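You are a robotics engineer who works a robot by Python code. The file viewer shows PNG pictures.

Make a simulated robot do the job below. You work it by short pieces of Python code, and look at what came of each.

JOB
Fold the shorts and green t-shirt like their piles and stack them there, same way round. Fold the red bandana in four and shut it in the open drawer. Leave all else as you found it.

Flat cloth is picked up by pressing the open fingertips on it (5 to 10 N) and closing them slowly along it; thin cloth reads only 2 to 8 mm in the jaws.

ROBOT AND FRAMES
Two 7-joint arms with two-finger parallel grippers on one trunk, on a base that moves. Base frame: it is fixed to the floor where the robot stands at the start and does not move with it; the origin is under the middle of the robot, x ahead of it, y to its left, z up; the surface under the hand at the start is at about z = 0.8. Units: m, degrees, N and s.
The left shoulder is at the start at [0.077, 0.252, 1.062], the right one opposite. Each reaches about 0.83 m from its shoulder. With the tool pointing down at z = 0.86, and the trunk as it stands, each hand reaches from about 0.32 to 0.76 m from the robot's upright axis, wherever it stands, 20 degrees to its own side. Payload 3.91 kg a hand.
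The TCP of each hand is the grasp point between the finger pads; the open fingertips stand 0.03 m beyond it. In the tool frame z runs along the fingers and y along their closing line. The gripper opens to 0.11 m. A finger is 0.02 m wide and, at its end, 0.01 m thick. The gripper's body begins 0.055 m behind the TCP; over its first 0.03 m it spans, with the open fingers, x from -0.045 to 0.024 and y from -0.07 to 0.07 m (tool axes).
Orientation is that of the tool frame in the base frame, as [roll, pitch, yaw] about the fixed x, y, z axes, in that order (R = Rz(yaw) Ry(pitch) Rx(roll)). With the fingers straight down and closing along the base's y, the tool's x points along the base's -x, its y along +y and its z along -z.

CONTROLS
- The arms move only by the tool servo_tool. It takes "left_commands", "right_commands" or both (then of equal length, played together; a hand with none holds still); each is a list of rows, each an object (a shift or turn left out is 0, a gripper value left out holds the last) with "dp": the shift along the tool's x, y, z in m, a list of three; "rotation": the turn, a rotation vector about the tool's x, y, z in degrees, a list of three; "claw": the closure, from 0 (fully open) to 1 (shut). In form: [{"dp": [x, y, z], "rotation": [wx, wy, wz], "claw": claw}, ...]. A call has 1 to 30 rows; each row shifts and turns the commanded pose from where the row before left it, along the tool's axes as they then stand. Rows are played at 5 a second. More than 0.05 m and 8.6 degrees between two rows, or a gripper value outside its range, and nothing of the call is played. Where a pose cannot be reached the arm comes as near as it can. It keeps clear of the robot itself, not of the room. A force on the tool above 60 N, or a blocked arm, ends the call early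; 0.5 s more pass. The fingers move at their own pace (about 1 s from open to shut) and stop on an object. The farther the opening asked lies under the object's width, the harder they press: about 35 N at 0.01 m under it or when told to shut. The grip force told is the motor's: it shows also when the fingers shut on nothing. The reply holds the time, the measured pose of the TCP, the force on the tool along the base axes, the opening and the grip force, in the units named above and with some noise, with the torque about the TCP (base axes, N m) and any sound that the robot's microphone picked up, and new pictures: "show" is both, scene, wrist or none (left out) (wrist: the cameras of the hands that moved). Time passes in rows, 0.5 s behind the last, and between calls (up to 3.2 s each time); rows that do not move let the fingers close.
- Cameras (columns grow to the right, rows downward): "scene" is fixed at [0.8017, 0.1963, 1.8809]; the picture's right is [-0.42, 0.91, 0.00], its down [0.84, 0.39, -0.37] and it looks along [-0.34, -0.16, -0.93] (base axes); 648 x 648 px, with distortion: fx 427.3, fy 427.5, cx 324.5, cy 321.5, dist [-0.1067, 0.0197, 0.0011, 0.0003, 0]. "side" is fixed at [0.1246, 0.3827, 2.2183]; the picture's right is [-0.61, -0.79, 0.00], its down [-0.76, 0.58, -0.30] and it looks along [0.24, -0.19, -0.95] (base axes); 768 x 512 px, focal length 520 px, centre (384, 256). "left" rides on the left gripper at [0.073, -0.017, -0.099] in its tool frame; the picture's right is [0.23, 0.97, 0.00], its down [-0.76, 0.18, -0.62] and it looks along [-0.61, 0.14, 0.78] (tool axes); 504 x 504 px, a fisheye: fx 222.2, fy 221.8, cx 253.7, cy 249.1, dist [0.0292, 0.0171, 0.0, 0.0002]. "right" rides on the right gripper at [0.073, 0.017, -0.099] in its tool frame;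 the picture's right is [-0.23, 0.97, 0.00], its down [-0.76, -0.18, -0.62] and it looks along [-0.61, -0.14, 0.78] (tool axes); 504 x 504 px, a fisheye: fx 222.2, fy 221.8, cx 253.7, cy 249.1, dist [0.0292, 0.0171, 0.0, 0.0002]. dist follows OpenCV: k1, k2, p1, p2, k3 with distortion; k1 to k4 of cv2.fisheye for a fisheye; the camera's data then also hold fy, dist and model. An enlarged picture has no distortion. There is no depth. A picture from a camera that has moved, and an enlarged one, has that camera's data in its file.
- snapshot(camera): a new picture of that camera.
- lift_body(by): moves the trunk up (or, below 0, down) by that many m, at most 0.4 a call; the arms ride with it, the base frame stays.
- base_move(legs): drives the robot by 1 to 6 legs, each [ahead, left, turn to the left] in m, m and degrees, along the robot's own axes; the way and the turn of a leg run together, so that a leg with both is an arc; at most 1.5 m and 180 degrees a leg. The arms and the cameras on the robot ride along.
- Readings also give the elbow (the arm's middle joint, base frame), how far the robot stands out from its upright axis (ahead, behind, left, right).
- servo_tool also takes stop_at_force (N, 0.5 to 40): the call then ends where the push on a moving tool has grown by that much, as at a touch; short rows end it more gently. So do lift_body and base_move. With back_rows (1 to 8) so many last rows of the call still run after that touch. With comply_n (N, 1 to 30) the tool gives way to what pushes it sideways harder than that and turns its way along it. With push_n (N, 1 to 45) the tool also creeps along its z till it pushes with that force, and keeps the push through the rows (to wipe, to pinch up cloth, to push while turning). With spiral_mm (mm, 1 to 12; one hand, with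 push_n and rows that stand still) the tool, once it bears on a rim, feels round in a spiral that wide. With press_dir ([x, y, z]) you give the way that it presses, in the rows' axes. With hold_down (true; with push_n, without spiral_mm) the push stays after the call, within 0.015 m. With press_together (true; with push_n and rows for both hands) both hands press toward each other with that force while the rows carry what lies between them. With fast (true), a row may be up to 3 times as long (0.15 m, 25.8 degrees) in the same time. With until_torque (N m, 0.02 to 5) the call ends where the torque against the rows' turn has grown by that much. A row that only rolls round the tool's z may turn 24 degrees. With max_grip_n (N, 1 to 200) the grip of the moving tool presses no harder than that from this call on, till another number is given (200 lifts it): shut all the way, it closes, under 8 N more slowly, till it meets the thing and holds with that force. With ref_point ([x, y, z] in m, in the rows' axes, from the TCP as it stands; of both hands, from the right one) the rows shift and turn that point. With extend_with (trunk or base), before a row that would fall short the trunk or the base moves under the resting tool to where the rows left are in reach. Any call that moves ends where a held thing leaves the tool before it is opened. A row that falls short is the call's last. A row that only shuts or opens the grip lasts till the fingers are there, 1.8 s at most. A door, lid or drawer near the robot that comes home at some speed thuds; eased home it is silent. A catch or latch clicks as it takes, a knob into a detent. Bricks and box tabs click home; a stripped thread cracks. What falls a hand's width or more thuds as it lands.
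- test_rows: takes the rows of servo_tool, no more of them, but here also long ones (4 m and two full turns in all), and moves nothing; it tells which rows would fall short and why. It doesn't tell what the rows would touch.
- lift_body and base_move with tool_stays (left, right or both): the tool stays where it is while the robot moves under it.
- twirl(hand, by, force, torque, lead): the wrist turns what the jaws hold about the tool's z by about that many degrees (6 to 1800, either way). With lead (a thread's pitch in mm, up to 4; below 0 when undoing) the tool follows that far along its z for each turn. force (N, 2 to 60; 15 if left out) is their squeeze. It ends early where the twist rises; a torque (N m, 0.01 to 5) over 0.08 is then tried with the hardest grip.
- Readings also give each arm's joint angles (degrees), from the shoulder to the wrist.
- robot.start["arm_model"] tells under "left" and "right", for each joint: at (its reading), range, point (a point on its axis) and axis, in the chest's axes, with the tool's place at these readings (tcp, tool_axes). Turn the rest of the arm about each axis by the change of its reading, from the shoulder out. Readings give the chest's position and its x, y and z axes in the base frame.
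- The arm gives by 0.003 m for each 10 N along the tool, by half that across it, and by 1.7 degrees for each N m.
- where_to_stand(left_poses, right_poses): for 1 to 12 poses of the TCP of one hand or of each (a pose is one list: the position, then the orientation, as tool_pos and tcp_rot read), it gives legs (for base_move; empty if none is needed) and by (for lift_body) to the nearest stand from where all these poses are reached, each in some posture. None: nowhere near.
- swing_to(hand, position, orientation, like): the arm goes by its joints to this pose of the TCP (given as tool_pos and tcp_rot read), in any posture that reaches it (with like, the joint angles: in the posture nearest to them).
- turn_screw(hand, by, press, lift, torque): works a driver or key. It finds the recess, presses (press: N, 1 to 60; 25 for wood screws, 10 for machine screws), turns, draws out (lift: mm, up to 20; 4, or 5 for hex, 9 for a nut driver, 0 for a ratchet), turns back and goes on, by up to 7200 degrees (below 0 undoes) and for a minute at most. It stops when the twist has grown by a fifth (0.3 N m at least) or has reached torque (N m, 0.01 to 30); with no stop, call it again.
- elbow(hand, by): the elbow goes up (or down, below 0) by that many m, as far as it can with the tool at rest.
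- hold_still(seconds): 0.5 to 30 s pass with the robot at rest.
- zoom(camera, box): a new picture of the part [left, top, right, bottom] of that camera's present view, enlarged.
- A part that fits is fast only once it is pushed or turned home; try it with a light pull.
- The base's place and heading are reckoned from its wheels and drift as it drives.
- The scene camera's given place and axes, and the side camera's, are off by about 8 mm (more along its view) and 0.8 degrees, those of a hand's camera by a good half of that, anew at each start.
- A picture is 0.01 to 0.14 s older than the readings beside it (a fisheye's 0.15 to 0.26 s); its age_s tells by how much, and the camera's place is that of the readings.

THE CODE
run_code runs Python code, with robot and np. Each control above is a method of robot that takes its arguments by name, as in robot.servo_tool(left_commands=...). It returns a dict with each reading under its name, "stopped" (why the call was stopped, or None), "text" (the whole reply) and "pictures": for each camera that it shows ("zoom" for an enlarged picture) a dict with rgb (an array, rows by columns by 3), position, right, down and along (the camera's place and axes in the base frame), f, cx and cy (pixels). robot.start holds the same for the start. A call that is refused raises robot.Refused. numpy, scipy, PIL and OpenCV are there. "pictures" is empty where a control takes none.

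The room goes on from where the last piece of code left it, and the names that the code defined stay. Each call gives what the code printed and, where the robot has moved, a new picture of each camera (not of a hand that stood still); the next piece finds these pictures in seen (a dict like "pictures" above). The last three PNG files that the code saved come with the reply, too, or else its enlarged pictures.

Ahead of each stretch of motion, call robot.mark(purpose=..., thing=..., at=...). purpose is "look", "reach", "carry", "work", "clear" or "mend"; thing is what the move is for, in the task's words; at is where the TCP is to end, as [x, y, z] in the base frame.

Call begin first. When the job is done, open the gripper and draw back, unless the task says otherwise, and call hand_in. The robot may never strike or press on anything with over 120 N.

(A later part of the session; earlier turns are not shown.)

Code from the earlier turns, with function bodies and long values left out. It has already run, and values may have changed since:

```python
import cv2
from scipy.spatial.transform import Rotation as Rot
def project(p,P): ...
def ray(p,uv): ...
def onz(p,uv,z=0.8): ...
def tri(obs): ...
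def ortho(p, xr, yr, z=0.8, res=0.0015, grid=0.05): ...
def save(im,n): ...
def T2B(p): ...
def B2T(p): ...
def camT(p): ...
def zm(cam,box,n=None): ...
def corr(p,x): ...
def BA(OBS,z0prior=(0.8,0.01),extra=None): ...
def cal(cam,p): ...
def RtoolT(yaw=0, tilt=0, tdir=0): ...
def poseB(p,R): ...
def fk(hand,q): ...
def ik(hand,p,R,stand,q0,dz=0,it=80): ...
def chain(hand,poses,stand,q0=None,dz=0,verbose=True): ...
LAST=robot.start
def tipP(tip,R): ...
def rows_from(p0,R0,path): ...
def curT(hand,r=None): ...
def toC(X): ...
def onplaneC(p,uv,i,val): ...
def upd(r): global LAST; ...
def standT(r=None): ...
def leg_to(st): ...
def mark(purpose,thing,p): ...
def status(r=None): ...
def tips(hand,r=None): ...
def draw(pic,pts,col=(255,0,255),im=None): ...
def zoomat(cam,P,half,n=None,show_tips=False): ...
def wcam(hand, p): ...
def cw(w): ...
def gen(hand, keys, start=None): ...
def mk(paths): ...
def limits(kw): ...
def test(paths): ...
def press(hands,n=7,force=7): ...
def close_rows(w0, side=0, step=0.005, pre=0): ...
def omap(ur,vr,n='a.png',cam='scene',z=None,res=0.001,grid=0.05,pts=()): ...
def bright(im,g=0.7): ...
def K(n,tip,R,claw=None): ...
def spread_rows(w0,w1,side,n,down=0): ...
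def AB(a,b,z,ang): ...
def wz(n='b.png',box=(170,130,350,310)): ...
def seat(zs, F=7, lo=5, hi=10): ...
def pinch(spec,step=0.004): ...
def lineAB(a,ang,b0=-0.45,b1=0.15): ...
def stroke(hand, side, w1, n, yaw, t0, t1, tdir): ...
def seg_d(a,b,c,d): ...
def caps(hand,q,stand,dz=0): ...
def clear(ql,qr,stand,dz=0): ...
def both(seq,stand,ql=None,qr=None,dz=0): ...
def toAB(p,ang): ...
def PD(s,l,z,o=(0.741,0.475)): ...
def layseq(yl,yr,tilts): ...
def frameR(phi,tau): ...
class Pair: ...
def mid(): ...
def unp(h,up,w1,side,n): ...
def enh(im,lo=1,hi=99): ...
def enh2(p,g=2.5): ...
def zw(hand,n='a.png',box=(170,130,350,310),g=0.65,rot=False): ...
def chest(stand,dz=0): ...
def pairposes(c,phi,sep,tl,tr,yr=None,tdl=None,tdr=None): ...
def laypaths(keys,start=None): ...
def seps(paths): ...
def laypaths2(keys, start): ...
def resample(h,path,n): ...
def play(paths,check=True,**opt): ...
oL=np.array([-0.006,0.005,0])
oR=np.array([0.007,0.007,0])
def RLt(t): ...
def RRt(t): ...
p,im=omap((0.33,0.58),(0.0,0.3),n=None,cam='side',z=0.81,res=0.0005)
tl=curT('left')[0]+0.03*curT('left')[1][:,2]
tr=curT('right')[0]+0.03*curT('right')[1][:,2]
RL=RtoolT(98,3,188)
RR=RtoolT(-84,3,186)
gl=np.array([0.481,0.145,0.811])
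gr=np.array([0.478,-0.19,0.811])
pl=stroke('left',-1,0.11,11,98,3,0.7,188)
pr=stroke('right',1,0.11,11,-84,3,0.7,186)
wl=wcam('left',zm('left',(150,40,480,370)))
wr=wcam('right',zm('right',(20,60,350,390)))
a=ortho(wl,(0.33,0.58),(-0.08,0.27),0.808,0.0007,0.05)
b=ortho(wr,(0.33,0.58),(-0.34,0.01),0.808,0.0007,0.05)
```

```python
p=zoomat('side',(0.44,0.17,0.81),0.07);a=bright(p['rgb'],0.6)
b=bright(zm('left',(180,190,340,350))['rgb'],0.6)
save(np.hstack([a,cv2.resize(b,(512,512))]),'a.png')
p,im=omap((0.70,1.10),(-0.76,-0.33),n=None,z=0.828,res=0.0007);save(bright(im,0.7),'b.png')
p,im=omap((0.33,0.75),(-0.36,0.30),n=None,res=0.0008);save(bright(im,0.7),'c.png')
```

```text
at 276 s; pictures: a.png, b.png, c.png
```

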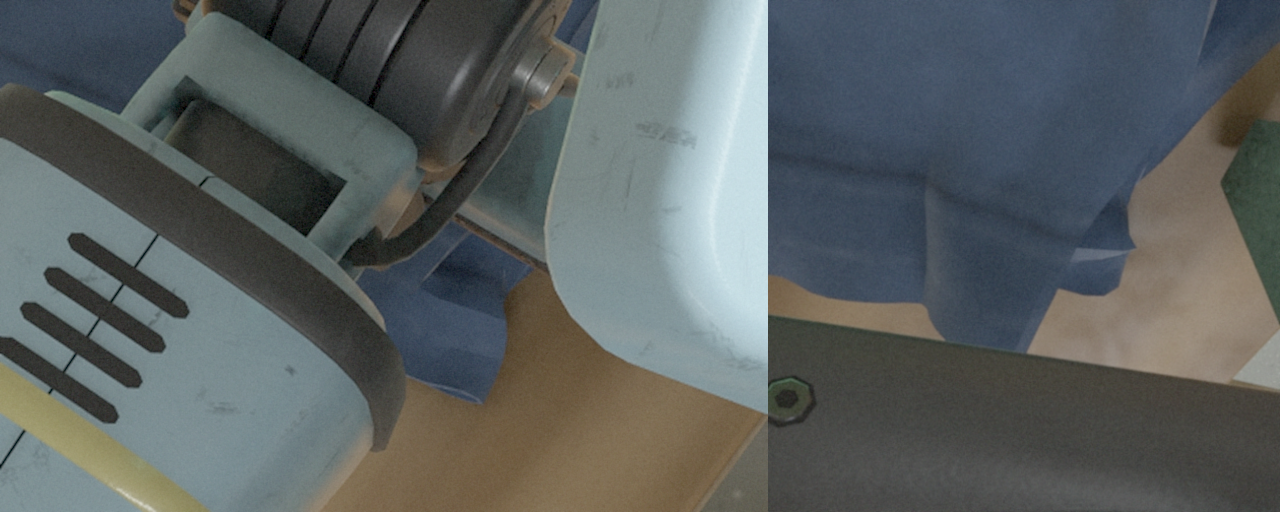

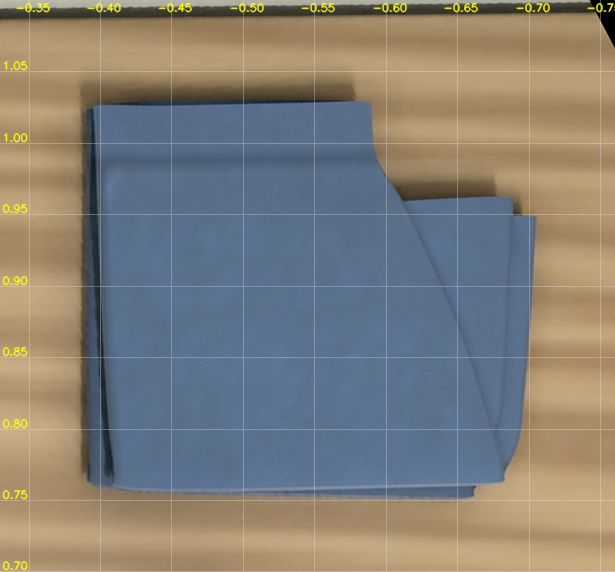

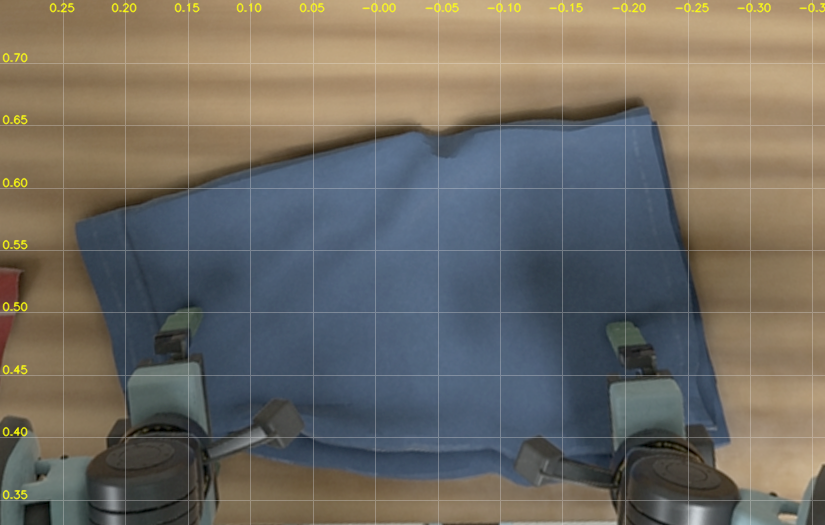

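```python
a3=14.5
def fp(b,z,lean=4,aL=0.593,aR=0.457):
    return tipP(AB(aL,b,z,a3)+oL,RtoolT(a3+180,lean,a3+180)),tipP(AB(aR,b,z,a3)+oR,RtoolT(a3,lean,a3))
cur=[(curT('left'),curT('right'))]
appr=[(tipP((0.47,0.17,0.86),RtoolT(130)),tipP((0.42,-0.12,0.86),RtoolT(-50))),(tipP((0.53,0.2,0.86),RtoolT(165)),tipP((0.42,0.0,0.86),RtoolT(-15)))]
for st in [(0.097,0.01,12),(0.097,0.09,0),(0.08,0.06,6)]:
    print(st);ql,qr=both(appr+[fp(0.05,0.805),fp(-0.07,0.91),fp(-0.182,1.01)],st,dz=0.13)
for st in [(0.15,-0.17,0),(0.14,-0.12,-8),(0.13,-0.15,-6)]:
    print(st);both([fp(-0.182,1.01),fp(-0.3,0.9),fp(-0.38,0.81),fp(-0.44,0.81),fp(-0.217,0.81,4,0.60,0.36)],st,ql,qr,dz=0.13)
```

```text
(0.097, 0.01, 12)
L [0.47 0.17 0.89] 0.000 [  85   28  -82  112 -112   94   20] R [ 0.42 -0.12  0.89] 0.000 [ 109   49 -117  140 -112   73  -24] (np.float64(0.154), 'body', 'cam')
L [0.53 0.2  0.89] 0.000 [  84   26  -77   99 -113   95   42] R [0.42 0.   0.89] 0.000 [ 110   24 -113  127 -105   72  -48] (np.float64(0.079), 'body', 'body')
L [0.56 0.2  0.83] 0.000 [  79   21  -75   85 -115   92   62] R [0.43 0.17 0.83] 0.000 [ 103   -4 -113   93 -103   69  -81] (np.float64(0.02), 'fore', 'fore')
L [0.59 0.09 0.94] 0.000 [  90    3  -72   75 -111  101   70] R [0.46 0.05 0.94] 0.000 [ 116   18 -109  118  -96   73  -83] (np.float64(0.029), 'fore', 'fore')
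L [ 0.62 -0.02  1.04] 0.000 [ 103  -19  -68   47 -108  105   66] R [ 0.49 -0.06  1.04] 0.000 [ 129   41 -104  128  -84   80  -97] (np.float64(0.025), 'fore', 'fore')
(0.097, 0.09, 0)
L [0.47 0.17 0.89] 0.000 [  82   28  -81  117 -114   96   35] R [ 0.42 -0.12  0.89] 0.000 [ 112   51 -118  135 -108   71  -44] (np.float64(0.154), 'body', 'cam')
L [0.53 0.2  0.89] 0.000 [  81   30  -75  107 -114   97   57] R [0.42 0.   0.89] 0.000 [ 111   27 -114  127 -104   70  -63] (np.float64(0.079), 'body', 'body')
L [0.56 0.2  0.83] 0.000 [  75   27  -73   94 -116   93   77] R [0.43 0.17 0.83] 0.000 [ 104   -4 -114   99 -105   68  -87] (np.float64(0.037), 'fore', 'fore')
L [0.59 0.09 0.94] 0.000 [  87    7  -70   81 -111  103   82] R [0.46 0.05 0.94] 0.000 [ 117   19 -110  118  -96   71  -95] (np.float64(0.037), 'mot', 'mot')
L [ 0.62 -0.02  1.04] 0.000 [ 102  -15  -66   50 -109  105   76] R [ 0.49 -0.06  1.04] 0.000 [ 129   40 -105  124  -83   78 -113] (np.float64(0.035), 'fore', 'fore')
(0.08, 0.06, 6)
L [0.47 0.17 0.89] 0.000 [  84   26  -82  111 -113   95   26] R [ 0.42 -0.12  0.89] 0.000 [ 112   52 -118  135 -109   71  -38] (np.float64(0.154), 'body', 'cam')
L [0.53 0.2  0.89] 0.000 [  83   26  -76   99 -113   95   49] R [0.42 0.   0.89] 0.000 [ 111   28 -114  126 -104   71  -59] (np.float64(0.079), 'body', 'body')
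L [0.56 0.2  0.83] 0.000 [  78   21  -74   85 -116   92   68] R [0.43 0.17 0.83] 0.000 [ 104   -2 -114   95 -104   68  -86] (np.float64(0.028), 'fore', 'fore')
L [0.59 0.09 0.94] 0.000 [  90    2  -71   72 -111  101   73] R [0.46 0.05 0.94] 0.000 [ 117   21 -110  117  -96   72  -92] (np.float64(0.032), 'fore', 'fore')
L [ 0.62 -0.02  1.04] 0.001 [114 -20 -90  38 -83  94  67] R [ 0.49 -0.06  1.04] 0.000 [ 129   42 -106  124  -83   79 -108] (np.float64(0.026), 'fore', 'fore')
(0.15, -0.17, 0)
L [ 0.62 -0.02  1.04] 0.000 [114  36 -89 103 -82  93  82] R [ 0.49 -0.06  1.04] 0.000 [127  -6 -98  99 -79  78 -92] (np.float64(0.037), 'mot', 'mot')
L [ 0.65 -0.14  0.93] 0.000 [104  15 -95  84 -91  83  83] R [ 0.52 -0.17  0.93] 0.000 [ 119   11 -112  112  -94   68  -94] (np.float64(0.037), 'mot', 'mot')
L [ 0.67 -0.21  0.84] 0.000 [ 95  -2 -98  59 -95  77  76] R [ 0.54 -0.25  0.84] 0.000 [ 112   20 -123  111 -106   59  -98] (np.float64(0.037), 'fore', 'fore')
L [ 0.68 -0.27  0.84] 0.000 [ 94 -18 -97  33 -93  78  67] R [ 0.56 -0.31  0.84] 0.000 [ 113   29 -125  113 -106   57 -106] (np.float64(0.028), 'fore', 'fore')
L [ 0.63 -0.05  0.84] 0.000 [  97   27 -101   90  -98   74   79] R [ 0.41 -0.11  0.84] 0.000 [ 104   -4 -117  114 -111   70  -71] (np.float64(0.14), 'fore', 'fore')
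(0.14, -0.12, -8)
L [ 0.62 -0.02  1.04] 0.000 [114  39 -89 106 -82  92  90] R [ 0.49 -0.06  1.04] 0.000 [ 126   -5  -98  100  -79   78 -100] (np.float64(0.037), 'mot', 'mot')
L [ 0.65 -0.14  0.93] 0.000 [104  18 -95  85 -91  83  89] R [ 0.52 -0.17  0.93] 0.000 [ 118   11 -111  109  -93   68 -104] (np.float64(0.037), 'mot', 'mot')
L [ 0.67 -0.21  0.84] 0.000 [ 96   0 -98  58 -94  76  81] R [ 0.54 -0.25  0.84] 0.000 [ 110   20 -120  106 -103   59 -112] (np.float64(0.037), 'mot', 'mot')
L [ 0.68 -0.27  0.84] 0.000 [ 94 -17 -96  28 -92  77  68] R [ 0.56 -0.31  0.84] 0.000 [ 112   28 -122  106 -102   57 -120] (np.float64(0.029), 'fore', 'fore')
L [ 0.63 -0.05  0.84] 0.000 [  97   30 -101   92  -98   74   87] R [ 0.41 -0.11  0.84] 0.000 [ 104   -1 -117  115 -112   69  -80] (np.float64(0.141), 'mot', 'mot')
(0.13, -0.15, -6)
L [ 0.62 -0.02  1.04] 0.000 [114  40 -90 104 -82  93  84] R [ 0.49 -0.06  1.04] 0.000 [ 126   -8  -98   94  -79   78 -100] (np.float64(0.037), 'mot', 'mot')
L [ 0.65 -0.14  0.93] 0.000 [104  20 -95  84 -91  83  85] R [ 0.52 -0.17  0.93] 0.000 [ 118    8 -111  106  -92   68 -103] (np.float64(0.037), 'mot', 'mot')
L [ 0.67 -0.21  0.84] 0.000 [ 96   2 -98  58 -94  77  77] R [ 0.54 -0.25  0.84] 0.000 [ 110   17 -120  104 -102   59 -110] (np.float64(0.037), 'mot', 'mot')
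L [ 0.68 -0.27  0.84] 0.000 [ 94 -15 -96  30 -92  77  67] R [ 0.56 -0.31  0.84] 0.000 [ 112   25 -122  105 -101   57 -117] (np.float64(0.028), 'fore', 'fore')
L [ 0.63 -0.05  0.84] 0.000 [  97   31 -100   90  -98   74   82] R [ 0.41 -0.11  0.84] 0.000 [ 105   -5 -117  111 -109   68  -79] (np.float64(0.141), 'mot', 'mot')
at 276 s; pictures: none, as the robot has not moved
```

```python
mark('reach','shorts',AB(0.593,0.05,0.835,a3))
sh=np.array([0,0.08,0])
tl=curT('left')[0]+0.03*curT('left')[1][:,2];tr=curT('right')[0]+0.03*curT('right')[1][:,2]
L,Rr=fp(0.05,0.845)
pl=gen('left',[K(2,tl+[0,0,0.03],curT('left')[1],0.0),(15,L[0]-sh,L[1],cw(0.046))])
pr=gen('right',[K(2,tr+[0,0,0.03],curT('right')[1],0.0),(15,Rr[0]-sh,Rr[1],cw(0.046))])
r=play({'left':pl,'right':pr})
r=upd(robot.base_move(legs=[leg_to((0.097,0.09,0))]));status()
```

```text
t 281.6 stand [0.099 0.097 0.1  ] chest z 1.2042
left tcp [0.5577 0.2043 0.8733] tip [0.5555 0.2038 0.8434] z [-0.07 -0.02 -1.  ] F [-0.5  0.1  0.2] w 0.0463 gf 0.0 [  80.   27.  -73.   97. -112.   96.   80.]
right tcp [0.4341 0.1715 0.8729] tip [0.4357 0.172  0.8429] z [ 0.06  0.01 -1.  ] F [ 0.2  0.8 -0.3] w 0.0463 gf 0.1 [ 107.   -2. -111.  102. -101.   70.  -87.]
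at 282 s; pictures: scene, right, left, side
```

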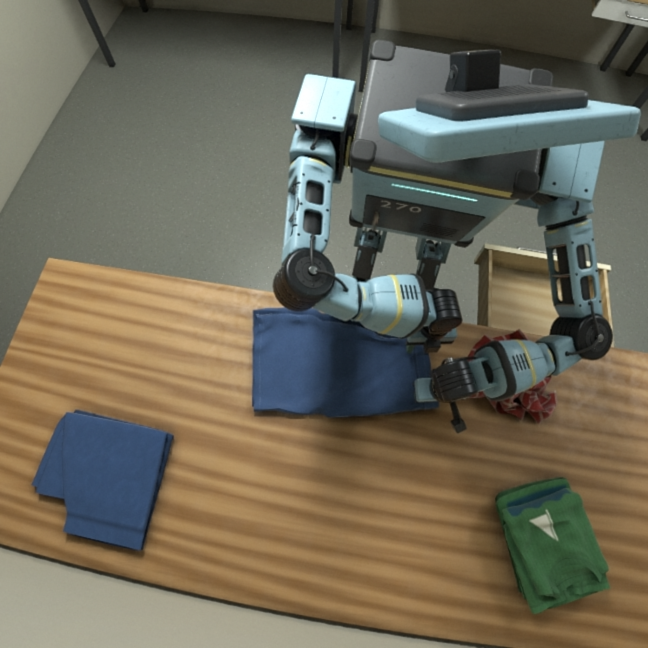

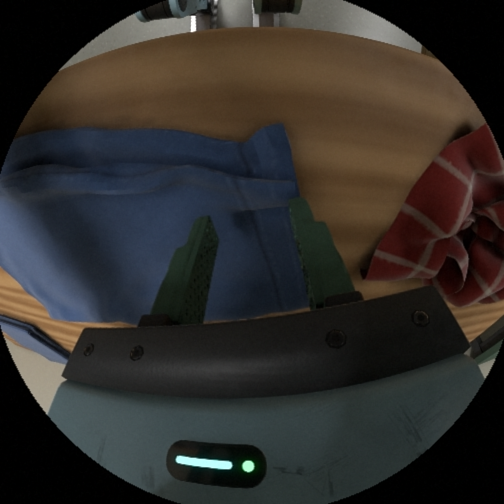

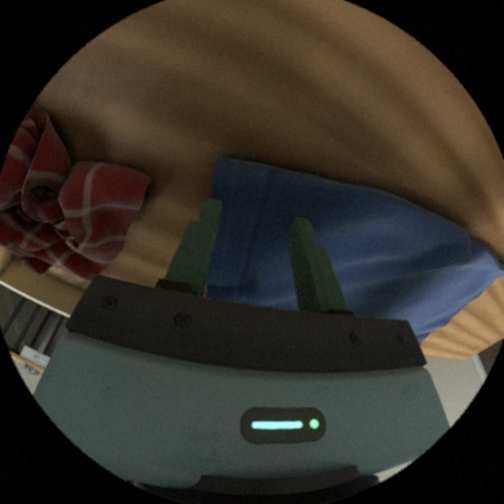

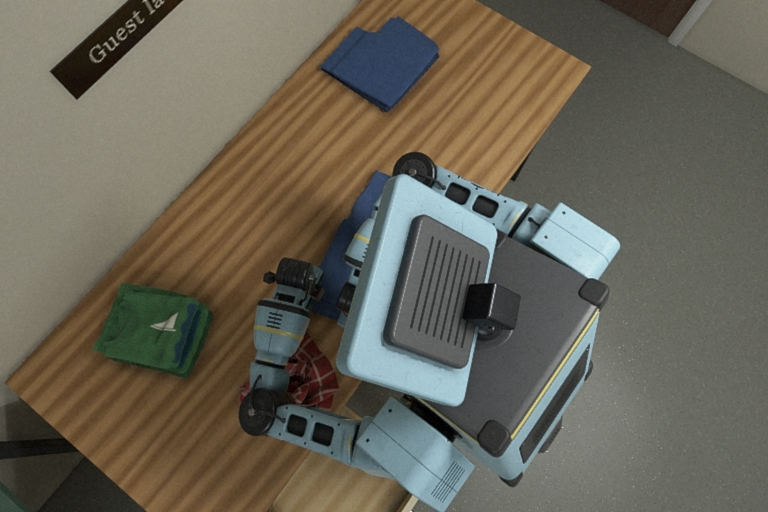

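```python
def wmap(hand,ur,vr,z=0.806,res=0.0004,g=0.62,pts=(),grid=0.02):
    base=wcam(hand,zm(hand,(0,0,504,504)))
    def fin(P,im):
        cv2.circle(im,(int(round((vr[1]-P[1])/res)),int(round((ur[1]-P[0])/res))),3,(255,0,255),-1)
    w=wcam(hand,zm(hand,(130,70,390,330)));im=np.ascontiguousarray(bright(ortho(w,ur,vr,z,res,grid),g))
    for P in list(pts)+tips(hand):fin(P,im)
    return im
a=wmap('left',(0.46,0.64),(0.10,0.28));b=wmap('right',(0.36,0.54),(0.08,0.26))
save(np.hstack([a,b]),'a.png')
save(bright(zm('right',(190,100,340,250))['rgb'],0.6),'b.png')
```

```text
Traceback (most recent call last):
  File "code107", line 9, in <module>
    save(np.hstack([a,b]),'a.png')
         ~~~~~~~~~^^^^^^^
ValueError: all the input array dimensions except for the concatenation axis must match exactly, but along dimension 0, the array at index 0 has size 450 and the array at index 1 has size 451
at 282 s; pictures: 390_zoom.png, 391_zoom.png, 392_zoom.png
```

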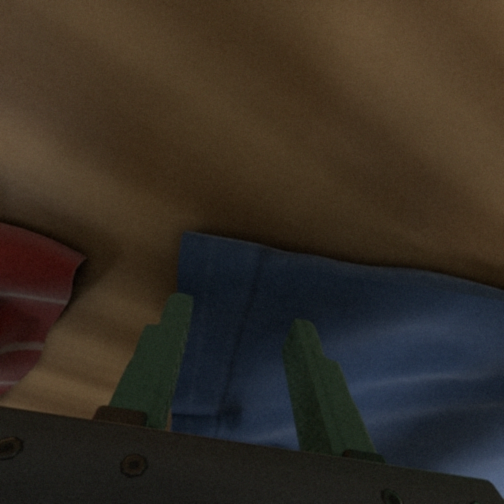

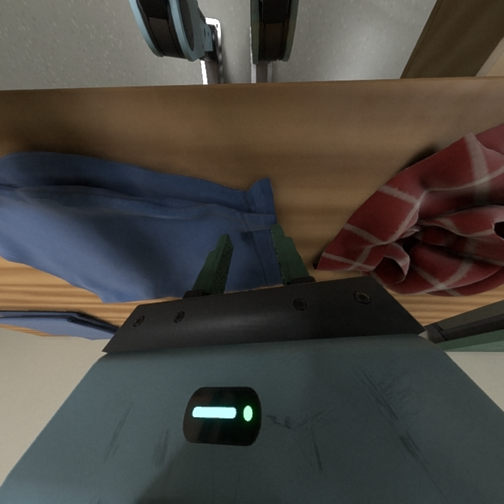

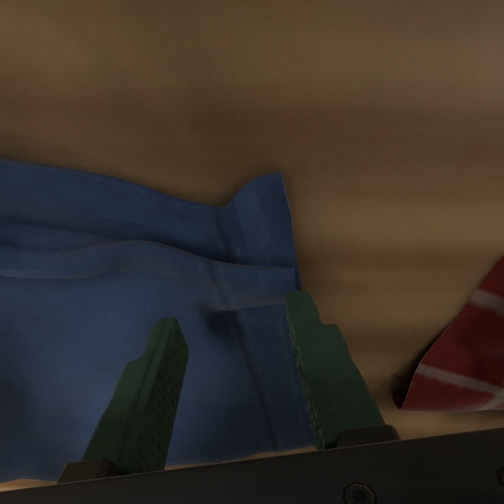

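```python
def hs(*ims):
    h=max(i.shape[0] for i in ims);return np.hstack([np.pad(i,((0,h-i.shape[0]),(0,0),(0,0))) for i in ims])
save(hs(a,b),'a.png')
save(bright(zm('right',(190,110,320,240))['rgb'],0.55),'b.png')
p=zoomat('scene',(0.43,0.14,0.81),0.09);save(bright(p['rgb'],0.6),'c.png')
```

```text
at 282 s; pictures: a.png, b.png, c.png
```

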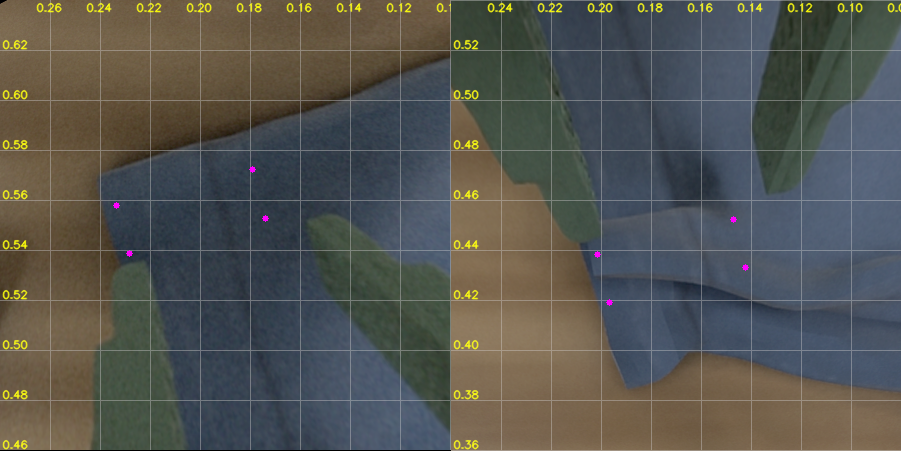

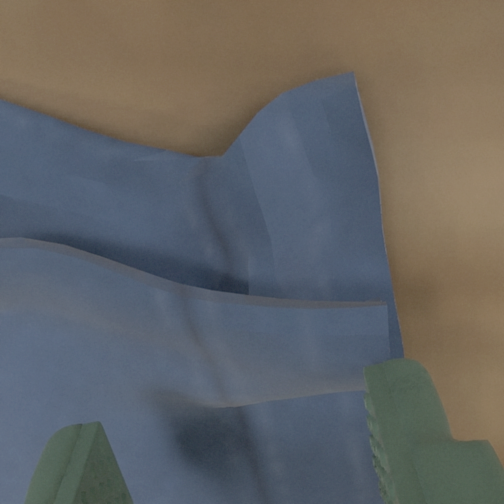

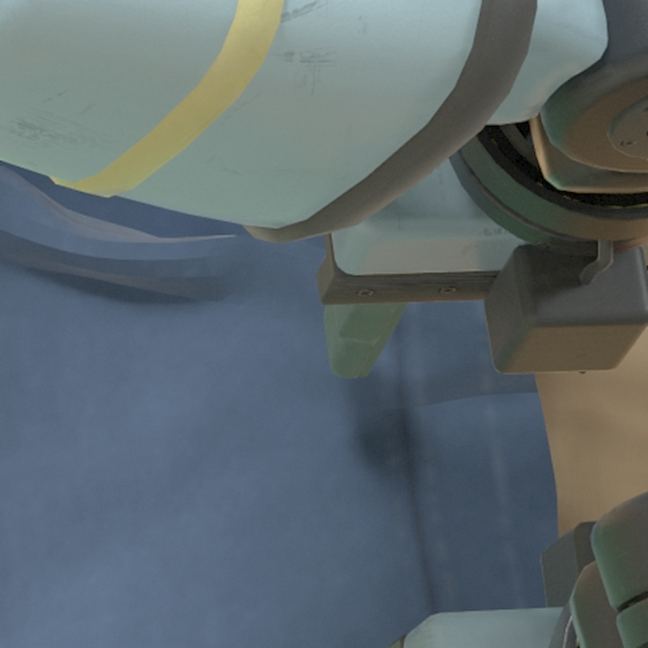

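```python
gL=np.array([0.560,0.1987,0]);gR=np.array([0.4234,0.1637,0]);A1=AB(1,0,0,a3);Zv=np.array([0,0,1.])
RL12=RtoolT(a3+180,13,a3+180);RL4=RtoolT(a3+180,4,a3+180);RR6=RtoolT(a3,6,a3);RR4=RtoolT(a3,4,a3)
print(clear(ik('left',*tipP(gL+0.806*Zv,RL12),standT(),LAST['left_joint angles'],0.13)[0],ik('right',*tipP(gR+0.043*A1+0.808*Zv,RR6),standT(),LAST['right_joint angles'],0.13)[0],standT(),0.13))
pl=gen('left',[K(4,gL+0.822*Zv,RL12),K(7,gL+0.8095*Zv,RL12)])
pr=gen('right',[K(4,gR+0.041*A1+0.832*Zv,RR6),K(7,gR+0.043*A1+0.8105*Zv,RR6)])
r=play({'left':pl,'right':pr})
seat({'left':0.8062},F=3.8,lo=2.8,hi=5.5);status()
wz('b.png')
```

```text
(np.float64(0.032), 'mot', 'mot')
F {'left': 3.1}
t 283.8 stand [0.099 0.097 0.1  ] chest z 1.2039
left tcp [0.5672 0.1985 0.8351] tip [0.5607 0.197  0.8058] z [-0.21 -0.05 -0.98] F [-0.1  0.1  3.8] w 0.0462 gf 0.0 [  78.   23.  -73.   84. -108.   94.   72.]
right tcp [0.4621 0.1724 0.8401] tip [0.465  0.1732 0.8103] z [ 0.1   0.03 -0.99] F [0.2 0.6 0.1] w 0.0463 gf 0.1 [ 104.   -3. -114.   96. -105.   67.  -90.]
at 284 s; pictures: scene, right, left, side, b.png
```

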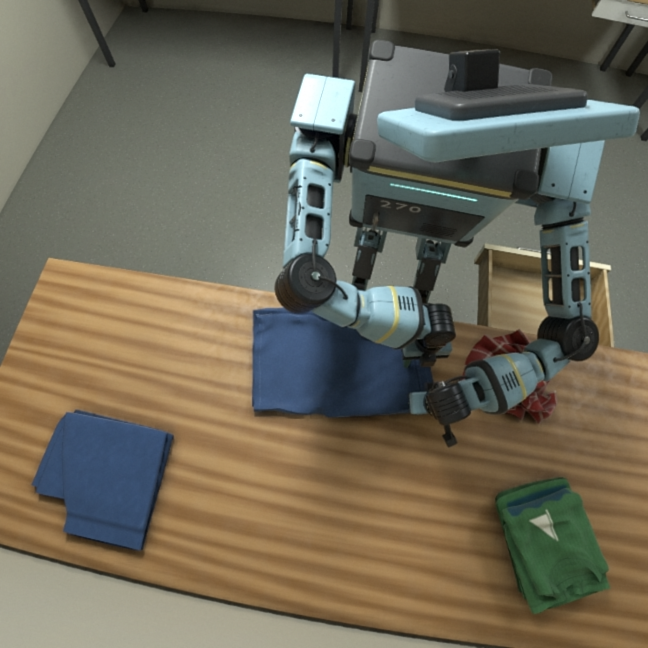

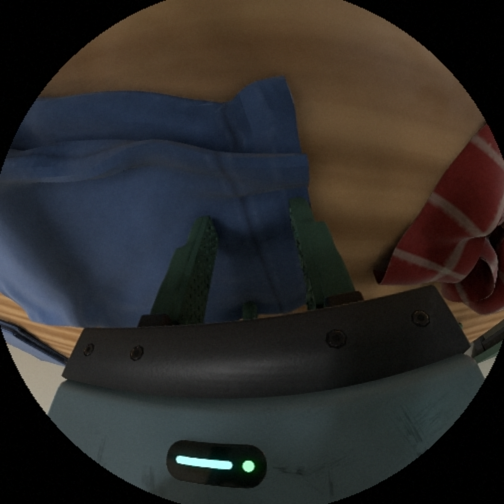

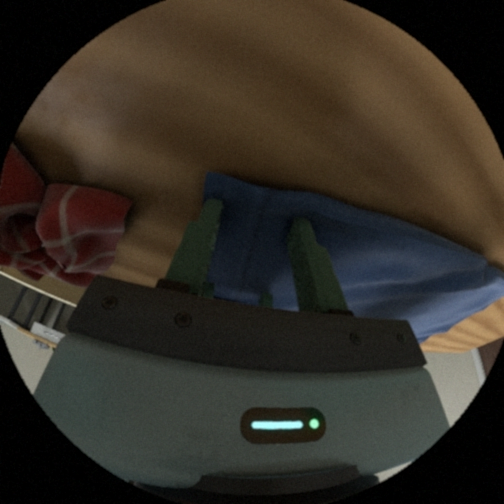

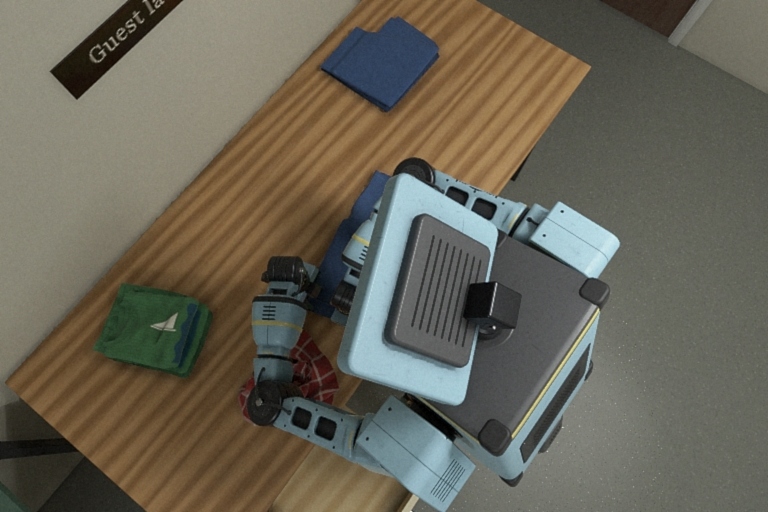

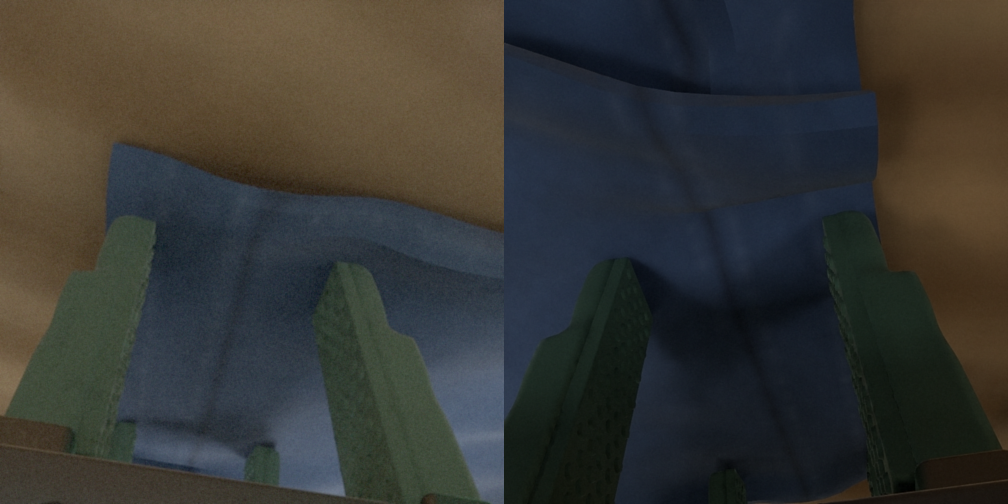

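```python
tl=curT('left')[0]+0.03*curT('left')[1][:,2]
gR2=gR+AB(0,-0.002,0,a3)
pl=gen('left',[K(9,tl-0.0014*Zv,RL4)])
pr=gen('right',[K(2,gR2+0.036*A1+0.8078*Zv,RR6),K(9,gR2+0.8072*Zv,RR4)])
r=play({'left':pl,'right':pr});status()
wz('b.png',box=(170,90,350,270))
```

```text
t 286.1 stand [0.099 0.097 0.1  ] chest z 1.2039
left tcp [0.5625 0.1974 0.8342] tip [0.5602 0.1966 0.8043] z [-0.08 -0.03 -1.  ] F [-1.9 -0.   3.4] w 0.0462 gf 0.0 [  77.   25.  -75.   92. -115.   91.   77.]
right tcp [0.4215 0.1611 0.8379] tip [0.4237 0.1616 0.808 ] z [ 0.07  0.02 -1.  ] F [1.8 0.9 1.9] w 0.0463 gf 0.0 [ 104.   -2. -115.  103. -107.   68.  -83.]
at 286 s; pictures: scene, right, left, side, b.png
```

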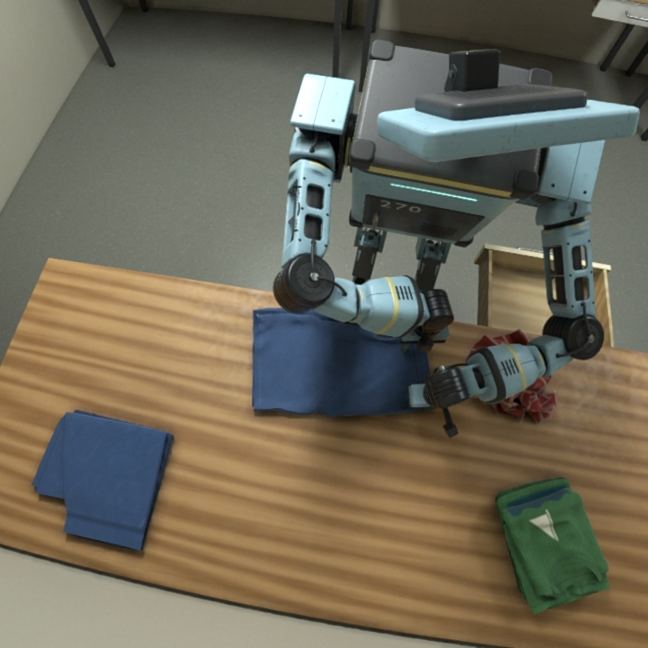

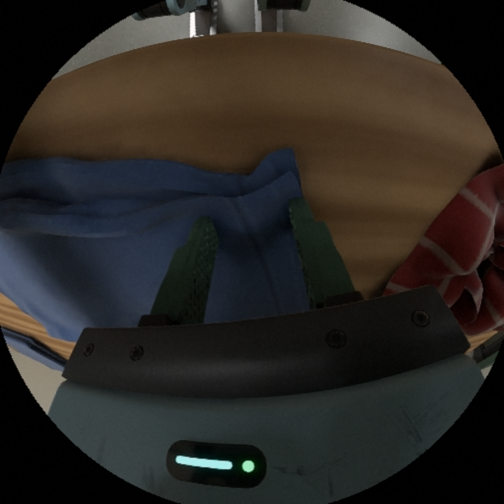

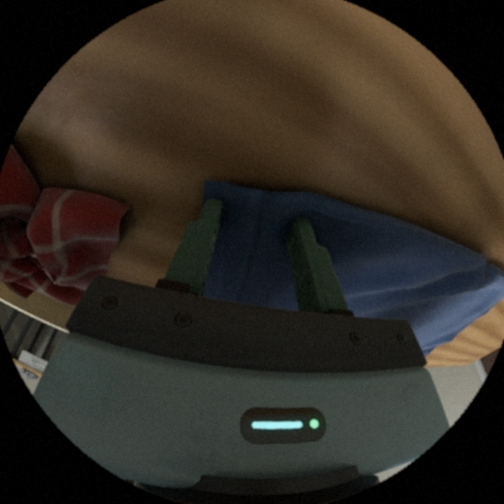

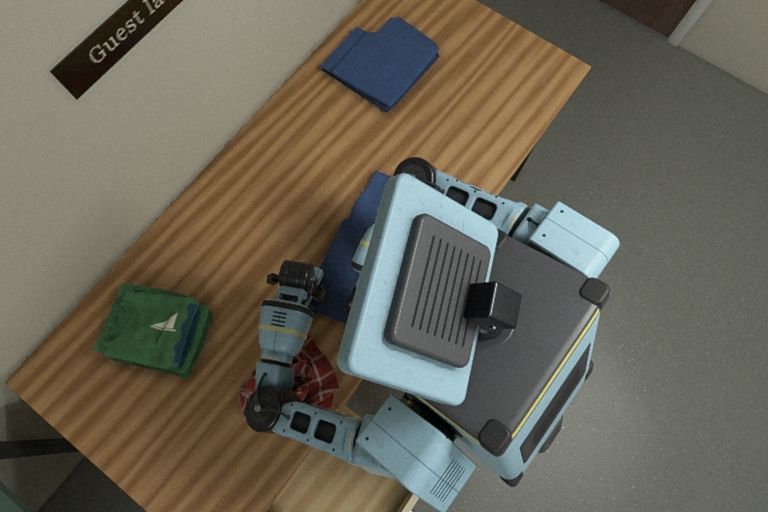

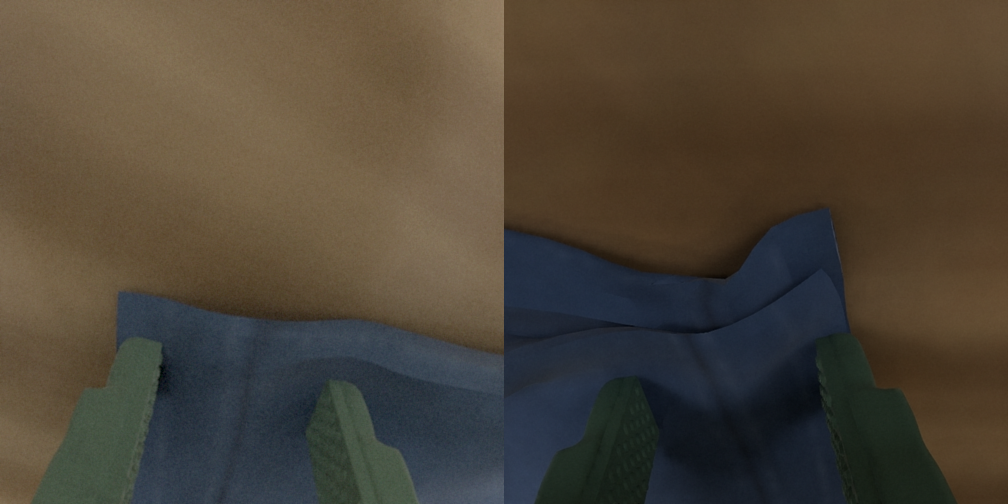

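```python
mark('work','shorts',AB(0.593,0.03,0.835,a3))
seat({'left':0.8028,'right':0.8058},F=8,lo=6.5,hi=10)
r=pinch({'left':1,'right':-1});status()
wz('b.png')
```

```text
F {'left': 10.2, 'right': 8.7}
F {'left': 8.6, 'right': 9.5}
t 289.4 stand [0.099 0.097 0.1  ] chest z 1.2041
left tcp [0.5667 0.1771 0.8346] tip [0.5645 0.1764 0.8047] z [-0.07 -0.02 -1.  ] F [-6.1  1.8 12.2] w 0.0103 gf 33.3 [  78.   22.  -75.   89. -115.   92.   78.]
right tcp [0.427  0.1432 0.8364] tip [0.4292 0.1439 0.8065] z [ 0.07  0.02 -1.  ] F [2.8 4.3 7.6] w 0.0089 gf 34.9 [ 104.    1. -116.  106. -108.   67.  -84.]
at 289 s; pictures: scene, right, left, side, b.png
```

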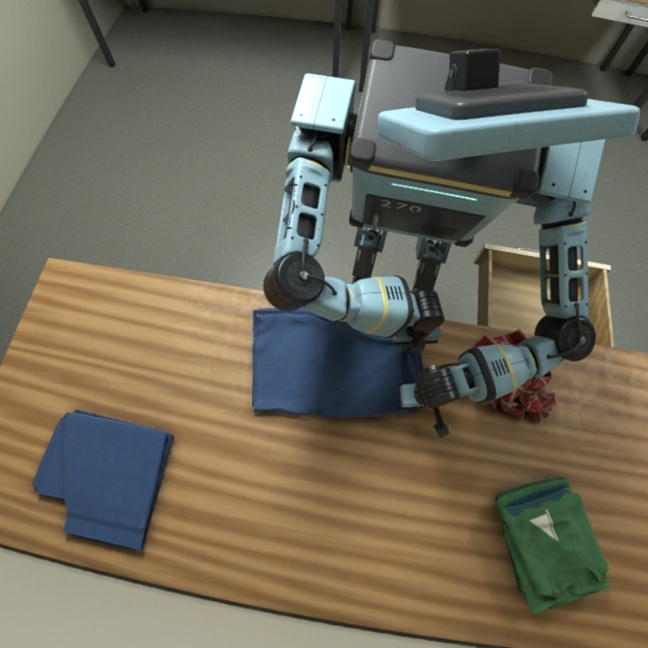

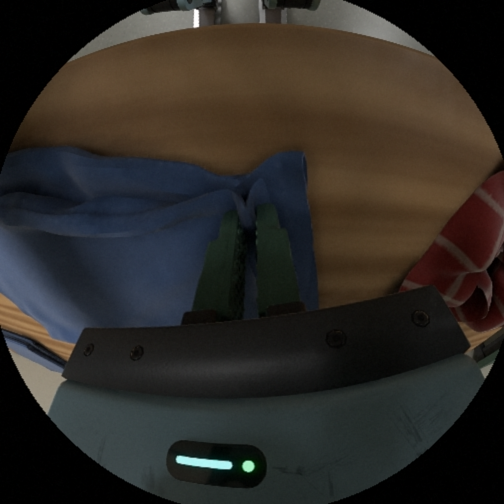

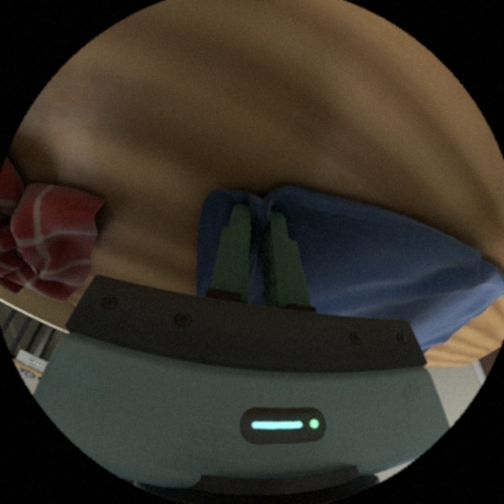

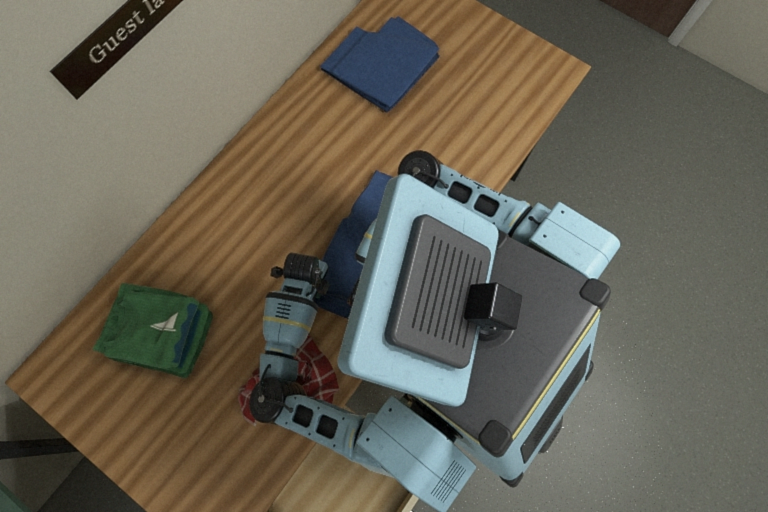

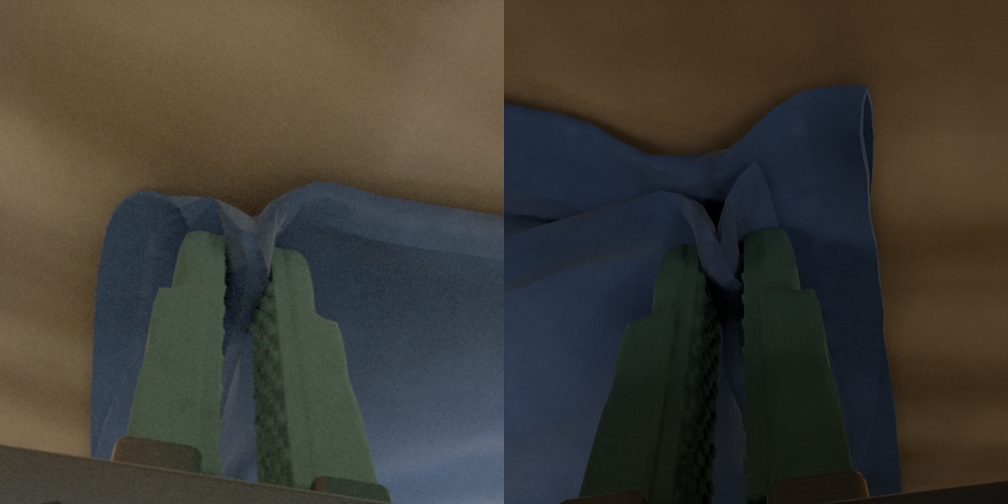

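```python
mark('mend','shorts',AB(0.593,0.05,0.835,a3))
def tiltR(R,t,tdir):
    a=np.radians(tdir);return Rot.from_rotvec(np.array([np.sin(a),-np.cos(a),0])*np.radians(t)).as_matrix()@R
def stillS(hand,side):
    p,R=curT(hand);return p+R@np.array([0,side*(LAST[hand+'_grip_width']/2+0.005),0.03])
def spath(S,side,R0,tdir,seq):
    # seq: (width, tilt, dz) per row; the finger on 'side' stays at S
    out=[]
    for w,t,dz in seq:
        Ri=tiltR(R0,t,tdir);out.append((S+dz*Zv-Ri@np.array([0,side*(w/2+0.005),0.03]),Ri,cw(w)))
    return out
SL=stillS('left',1);SR=stillS('right',-1)
seq=[(0.012,3,0.002),(0.016,7,0.0025),(0.024,8,0.0025),(0.034,8,0.002),(0.044,7,0.0015),(0.048,5,0.001),(0.048,3,0.001)]
r=play({'left':spath(SL,1,RL4,a3+90,seq),'right':spath(SR,-1,RR4,a3+90,seq)});status()
wz('b.png')
```

```text
t 291.1 stand [0.099 0.097 0.1  ] chest z 1.2039
left tcp [0.5632 0.192  0.8352] tip [0.561  0.1929 0.8053] z [-0.07  0.03 -1.  ] F [-0.5 -2.1  5.8] w 0.0478 gf 0.7 [  78.   23.  -76.   90. -116.   94.   78.]
right tcp [0.4224 0.1585 0.8363] tip [0.4241 0.1602 0.8064] z [ 0.06  0.06 -1.  ] F [ 1.2 -0.2  3.2] w 0.0478 gf 0.4 [ 103.    0. -115.  104. -108.   66.  -84.]
at 291 s; pictures: scene, right, left, side, b.png
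```

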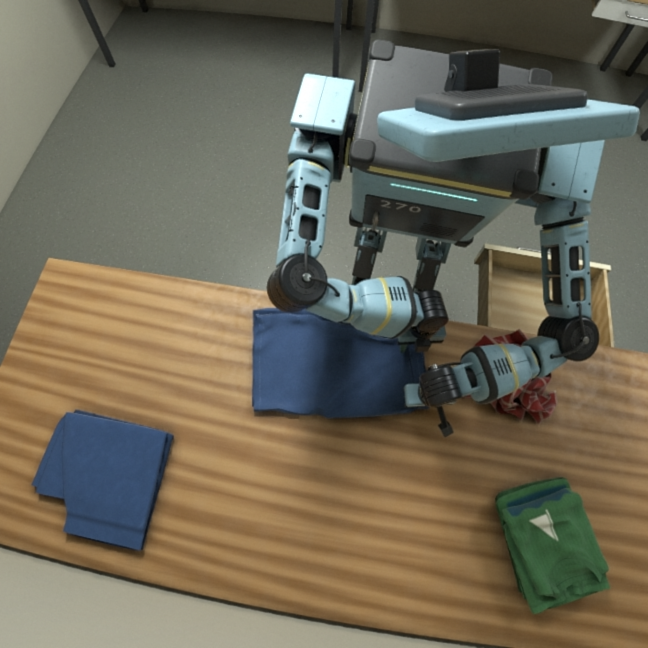

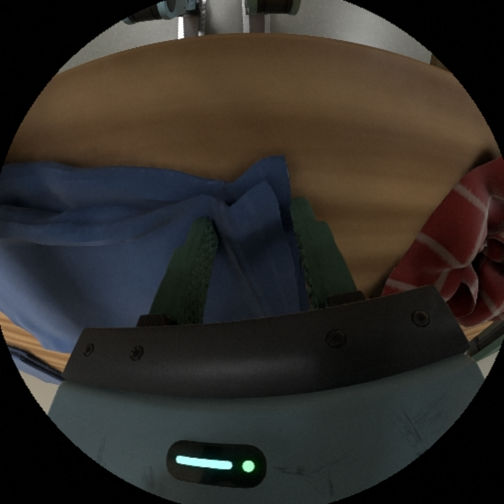

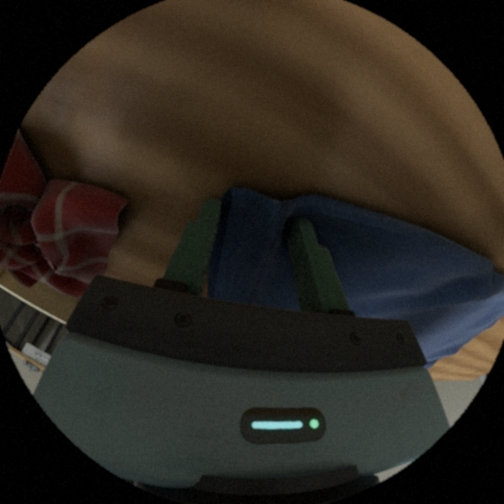

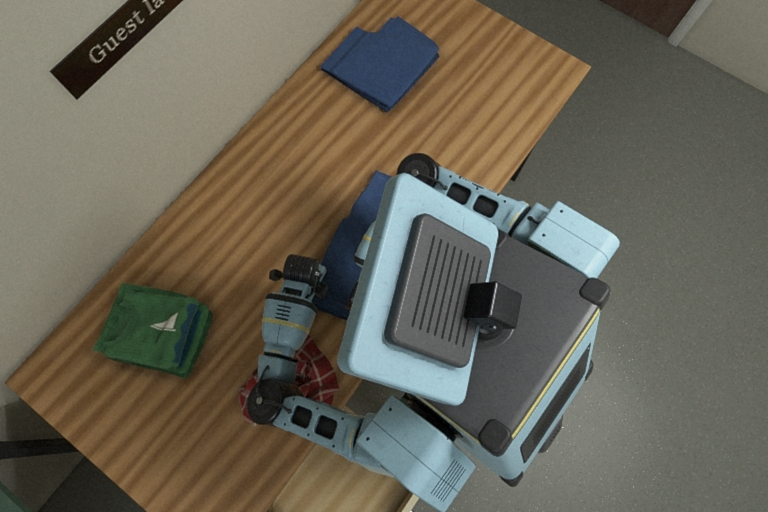

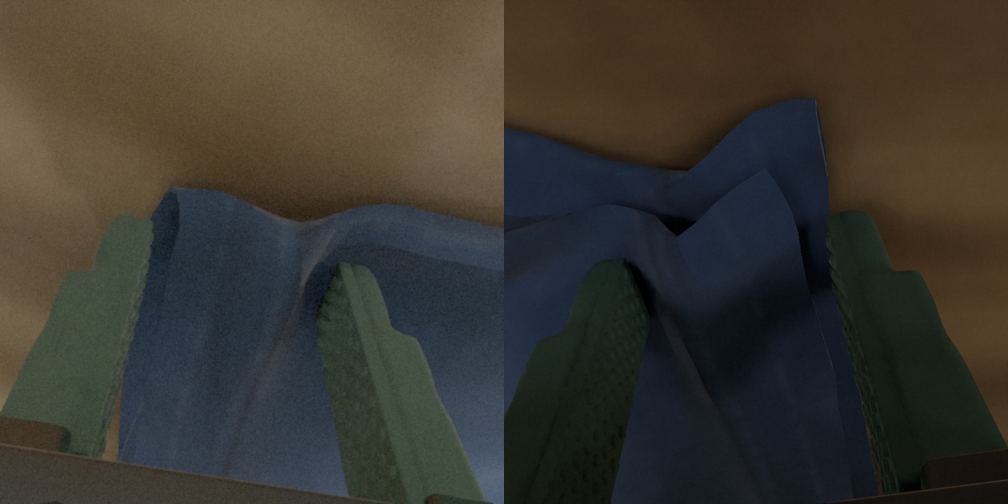

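```python
SL=stillS('left',1);SR=stillS('right',-1)
seq=[(0.043,3,0.0),(0.042,0,0.0),(0.042,-2.5,0.0003),(0.042,-2.5,0.0003)]
r=play({'left':spath(SL,1,RL4,a3+90,seq),'right':spath(SR+[0,0,-0.0005],-1,RR4,a3+90,seq)});status()
print([k for k in r.keys() if 'torque' in k])
def share(h):
    F=B2T(LAST[h+'_contact_force']);T=B2T(LAST[[k for k in LAST if k.startswith(h) and 'torque' in k][0]]);p,R=curT(h)
    Ft=R.T@F;Tt=R.T@T
    # tool axes: Tx = y*Fz - 0.03*Fy
    y=(Tt[0]+0.03*Ft[1])/Ft[2];print(h,'Ft',np.round(Ft,1),'Tt',np.round(Tt,3),'y of load',round(y,4))
share('left');share('right')
wz('b.png')
```

```text
t 292.8 stand [0.099 0.097 0.1  ] chest z 1.2039
left tcp [0.5636 0.1933 0.8327] tip [0.5618 0.1915 0.8028] z [-0.06 -0.06 -1.  ] F [-1.5  0.6  6.5] w 0.0419 gf 0.0 [  76.   26.  -74.   92. -115.   90.   77.]
right tcp [0.4217 0.1582 0.8348] tip [0.4241 0.1578 0.8049] z [ 0.08 -0.02 -1.  ] F [1.8 1.  4.5] w 0.0414 gf 0.0 [ 104.   -3. -115.  103. -107.   70.  -84.]
['left_ft_torque', 'right_ft_torque']
left Ft [-1.8 -0.7 -6.4] Tt [-0.086  0.052  0.039] y of load 0.0165
right Ft [-2.3  0.3 -4.4] Tt [ 0.054 -0.015 -0.013] y of load -0.0145
at 293 s; pictures: scene, right, left, side, b.png
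```

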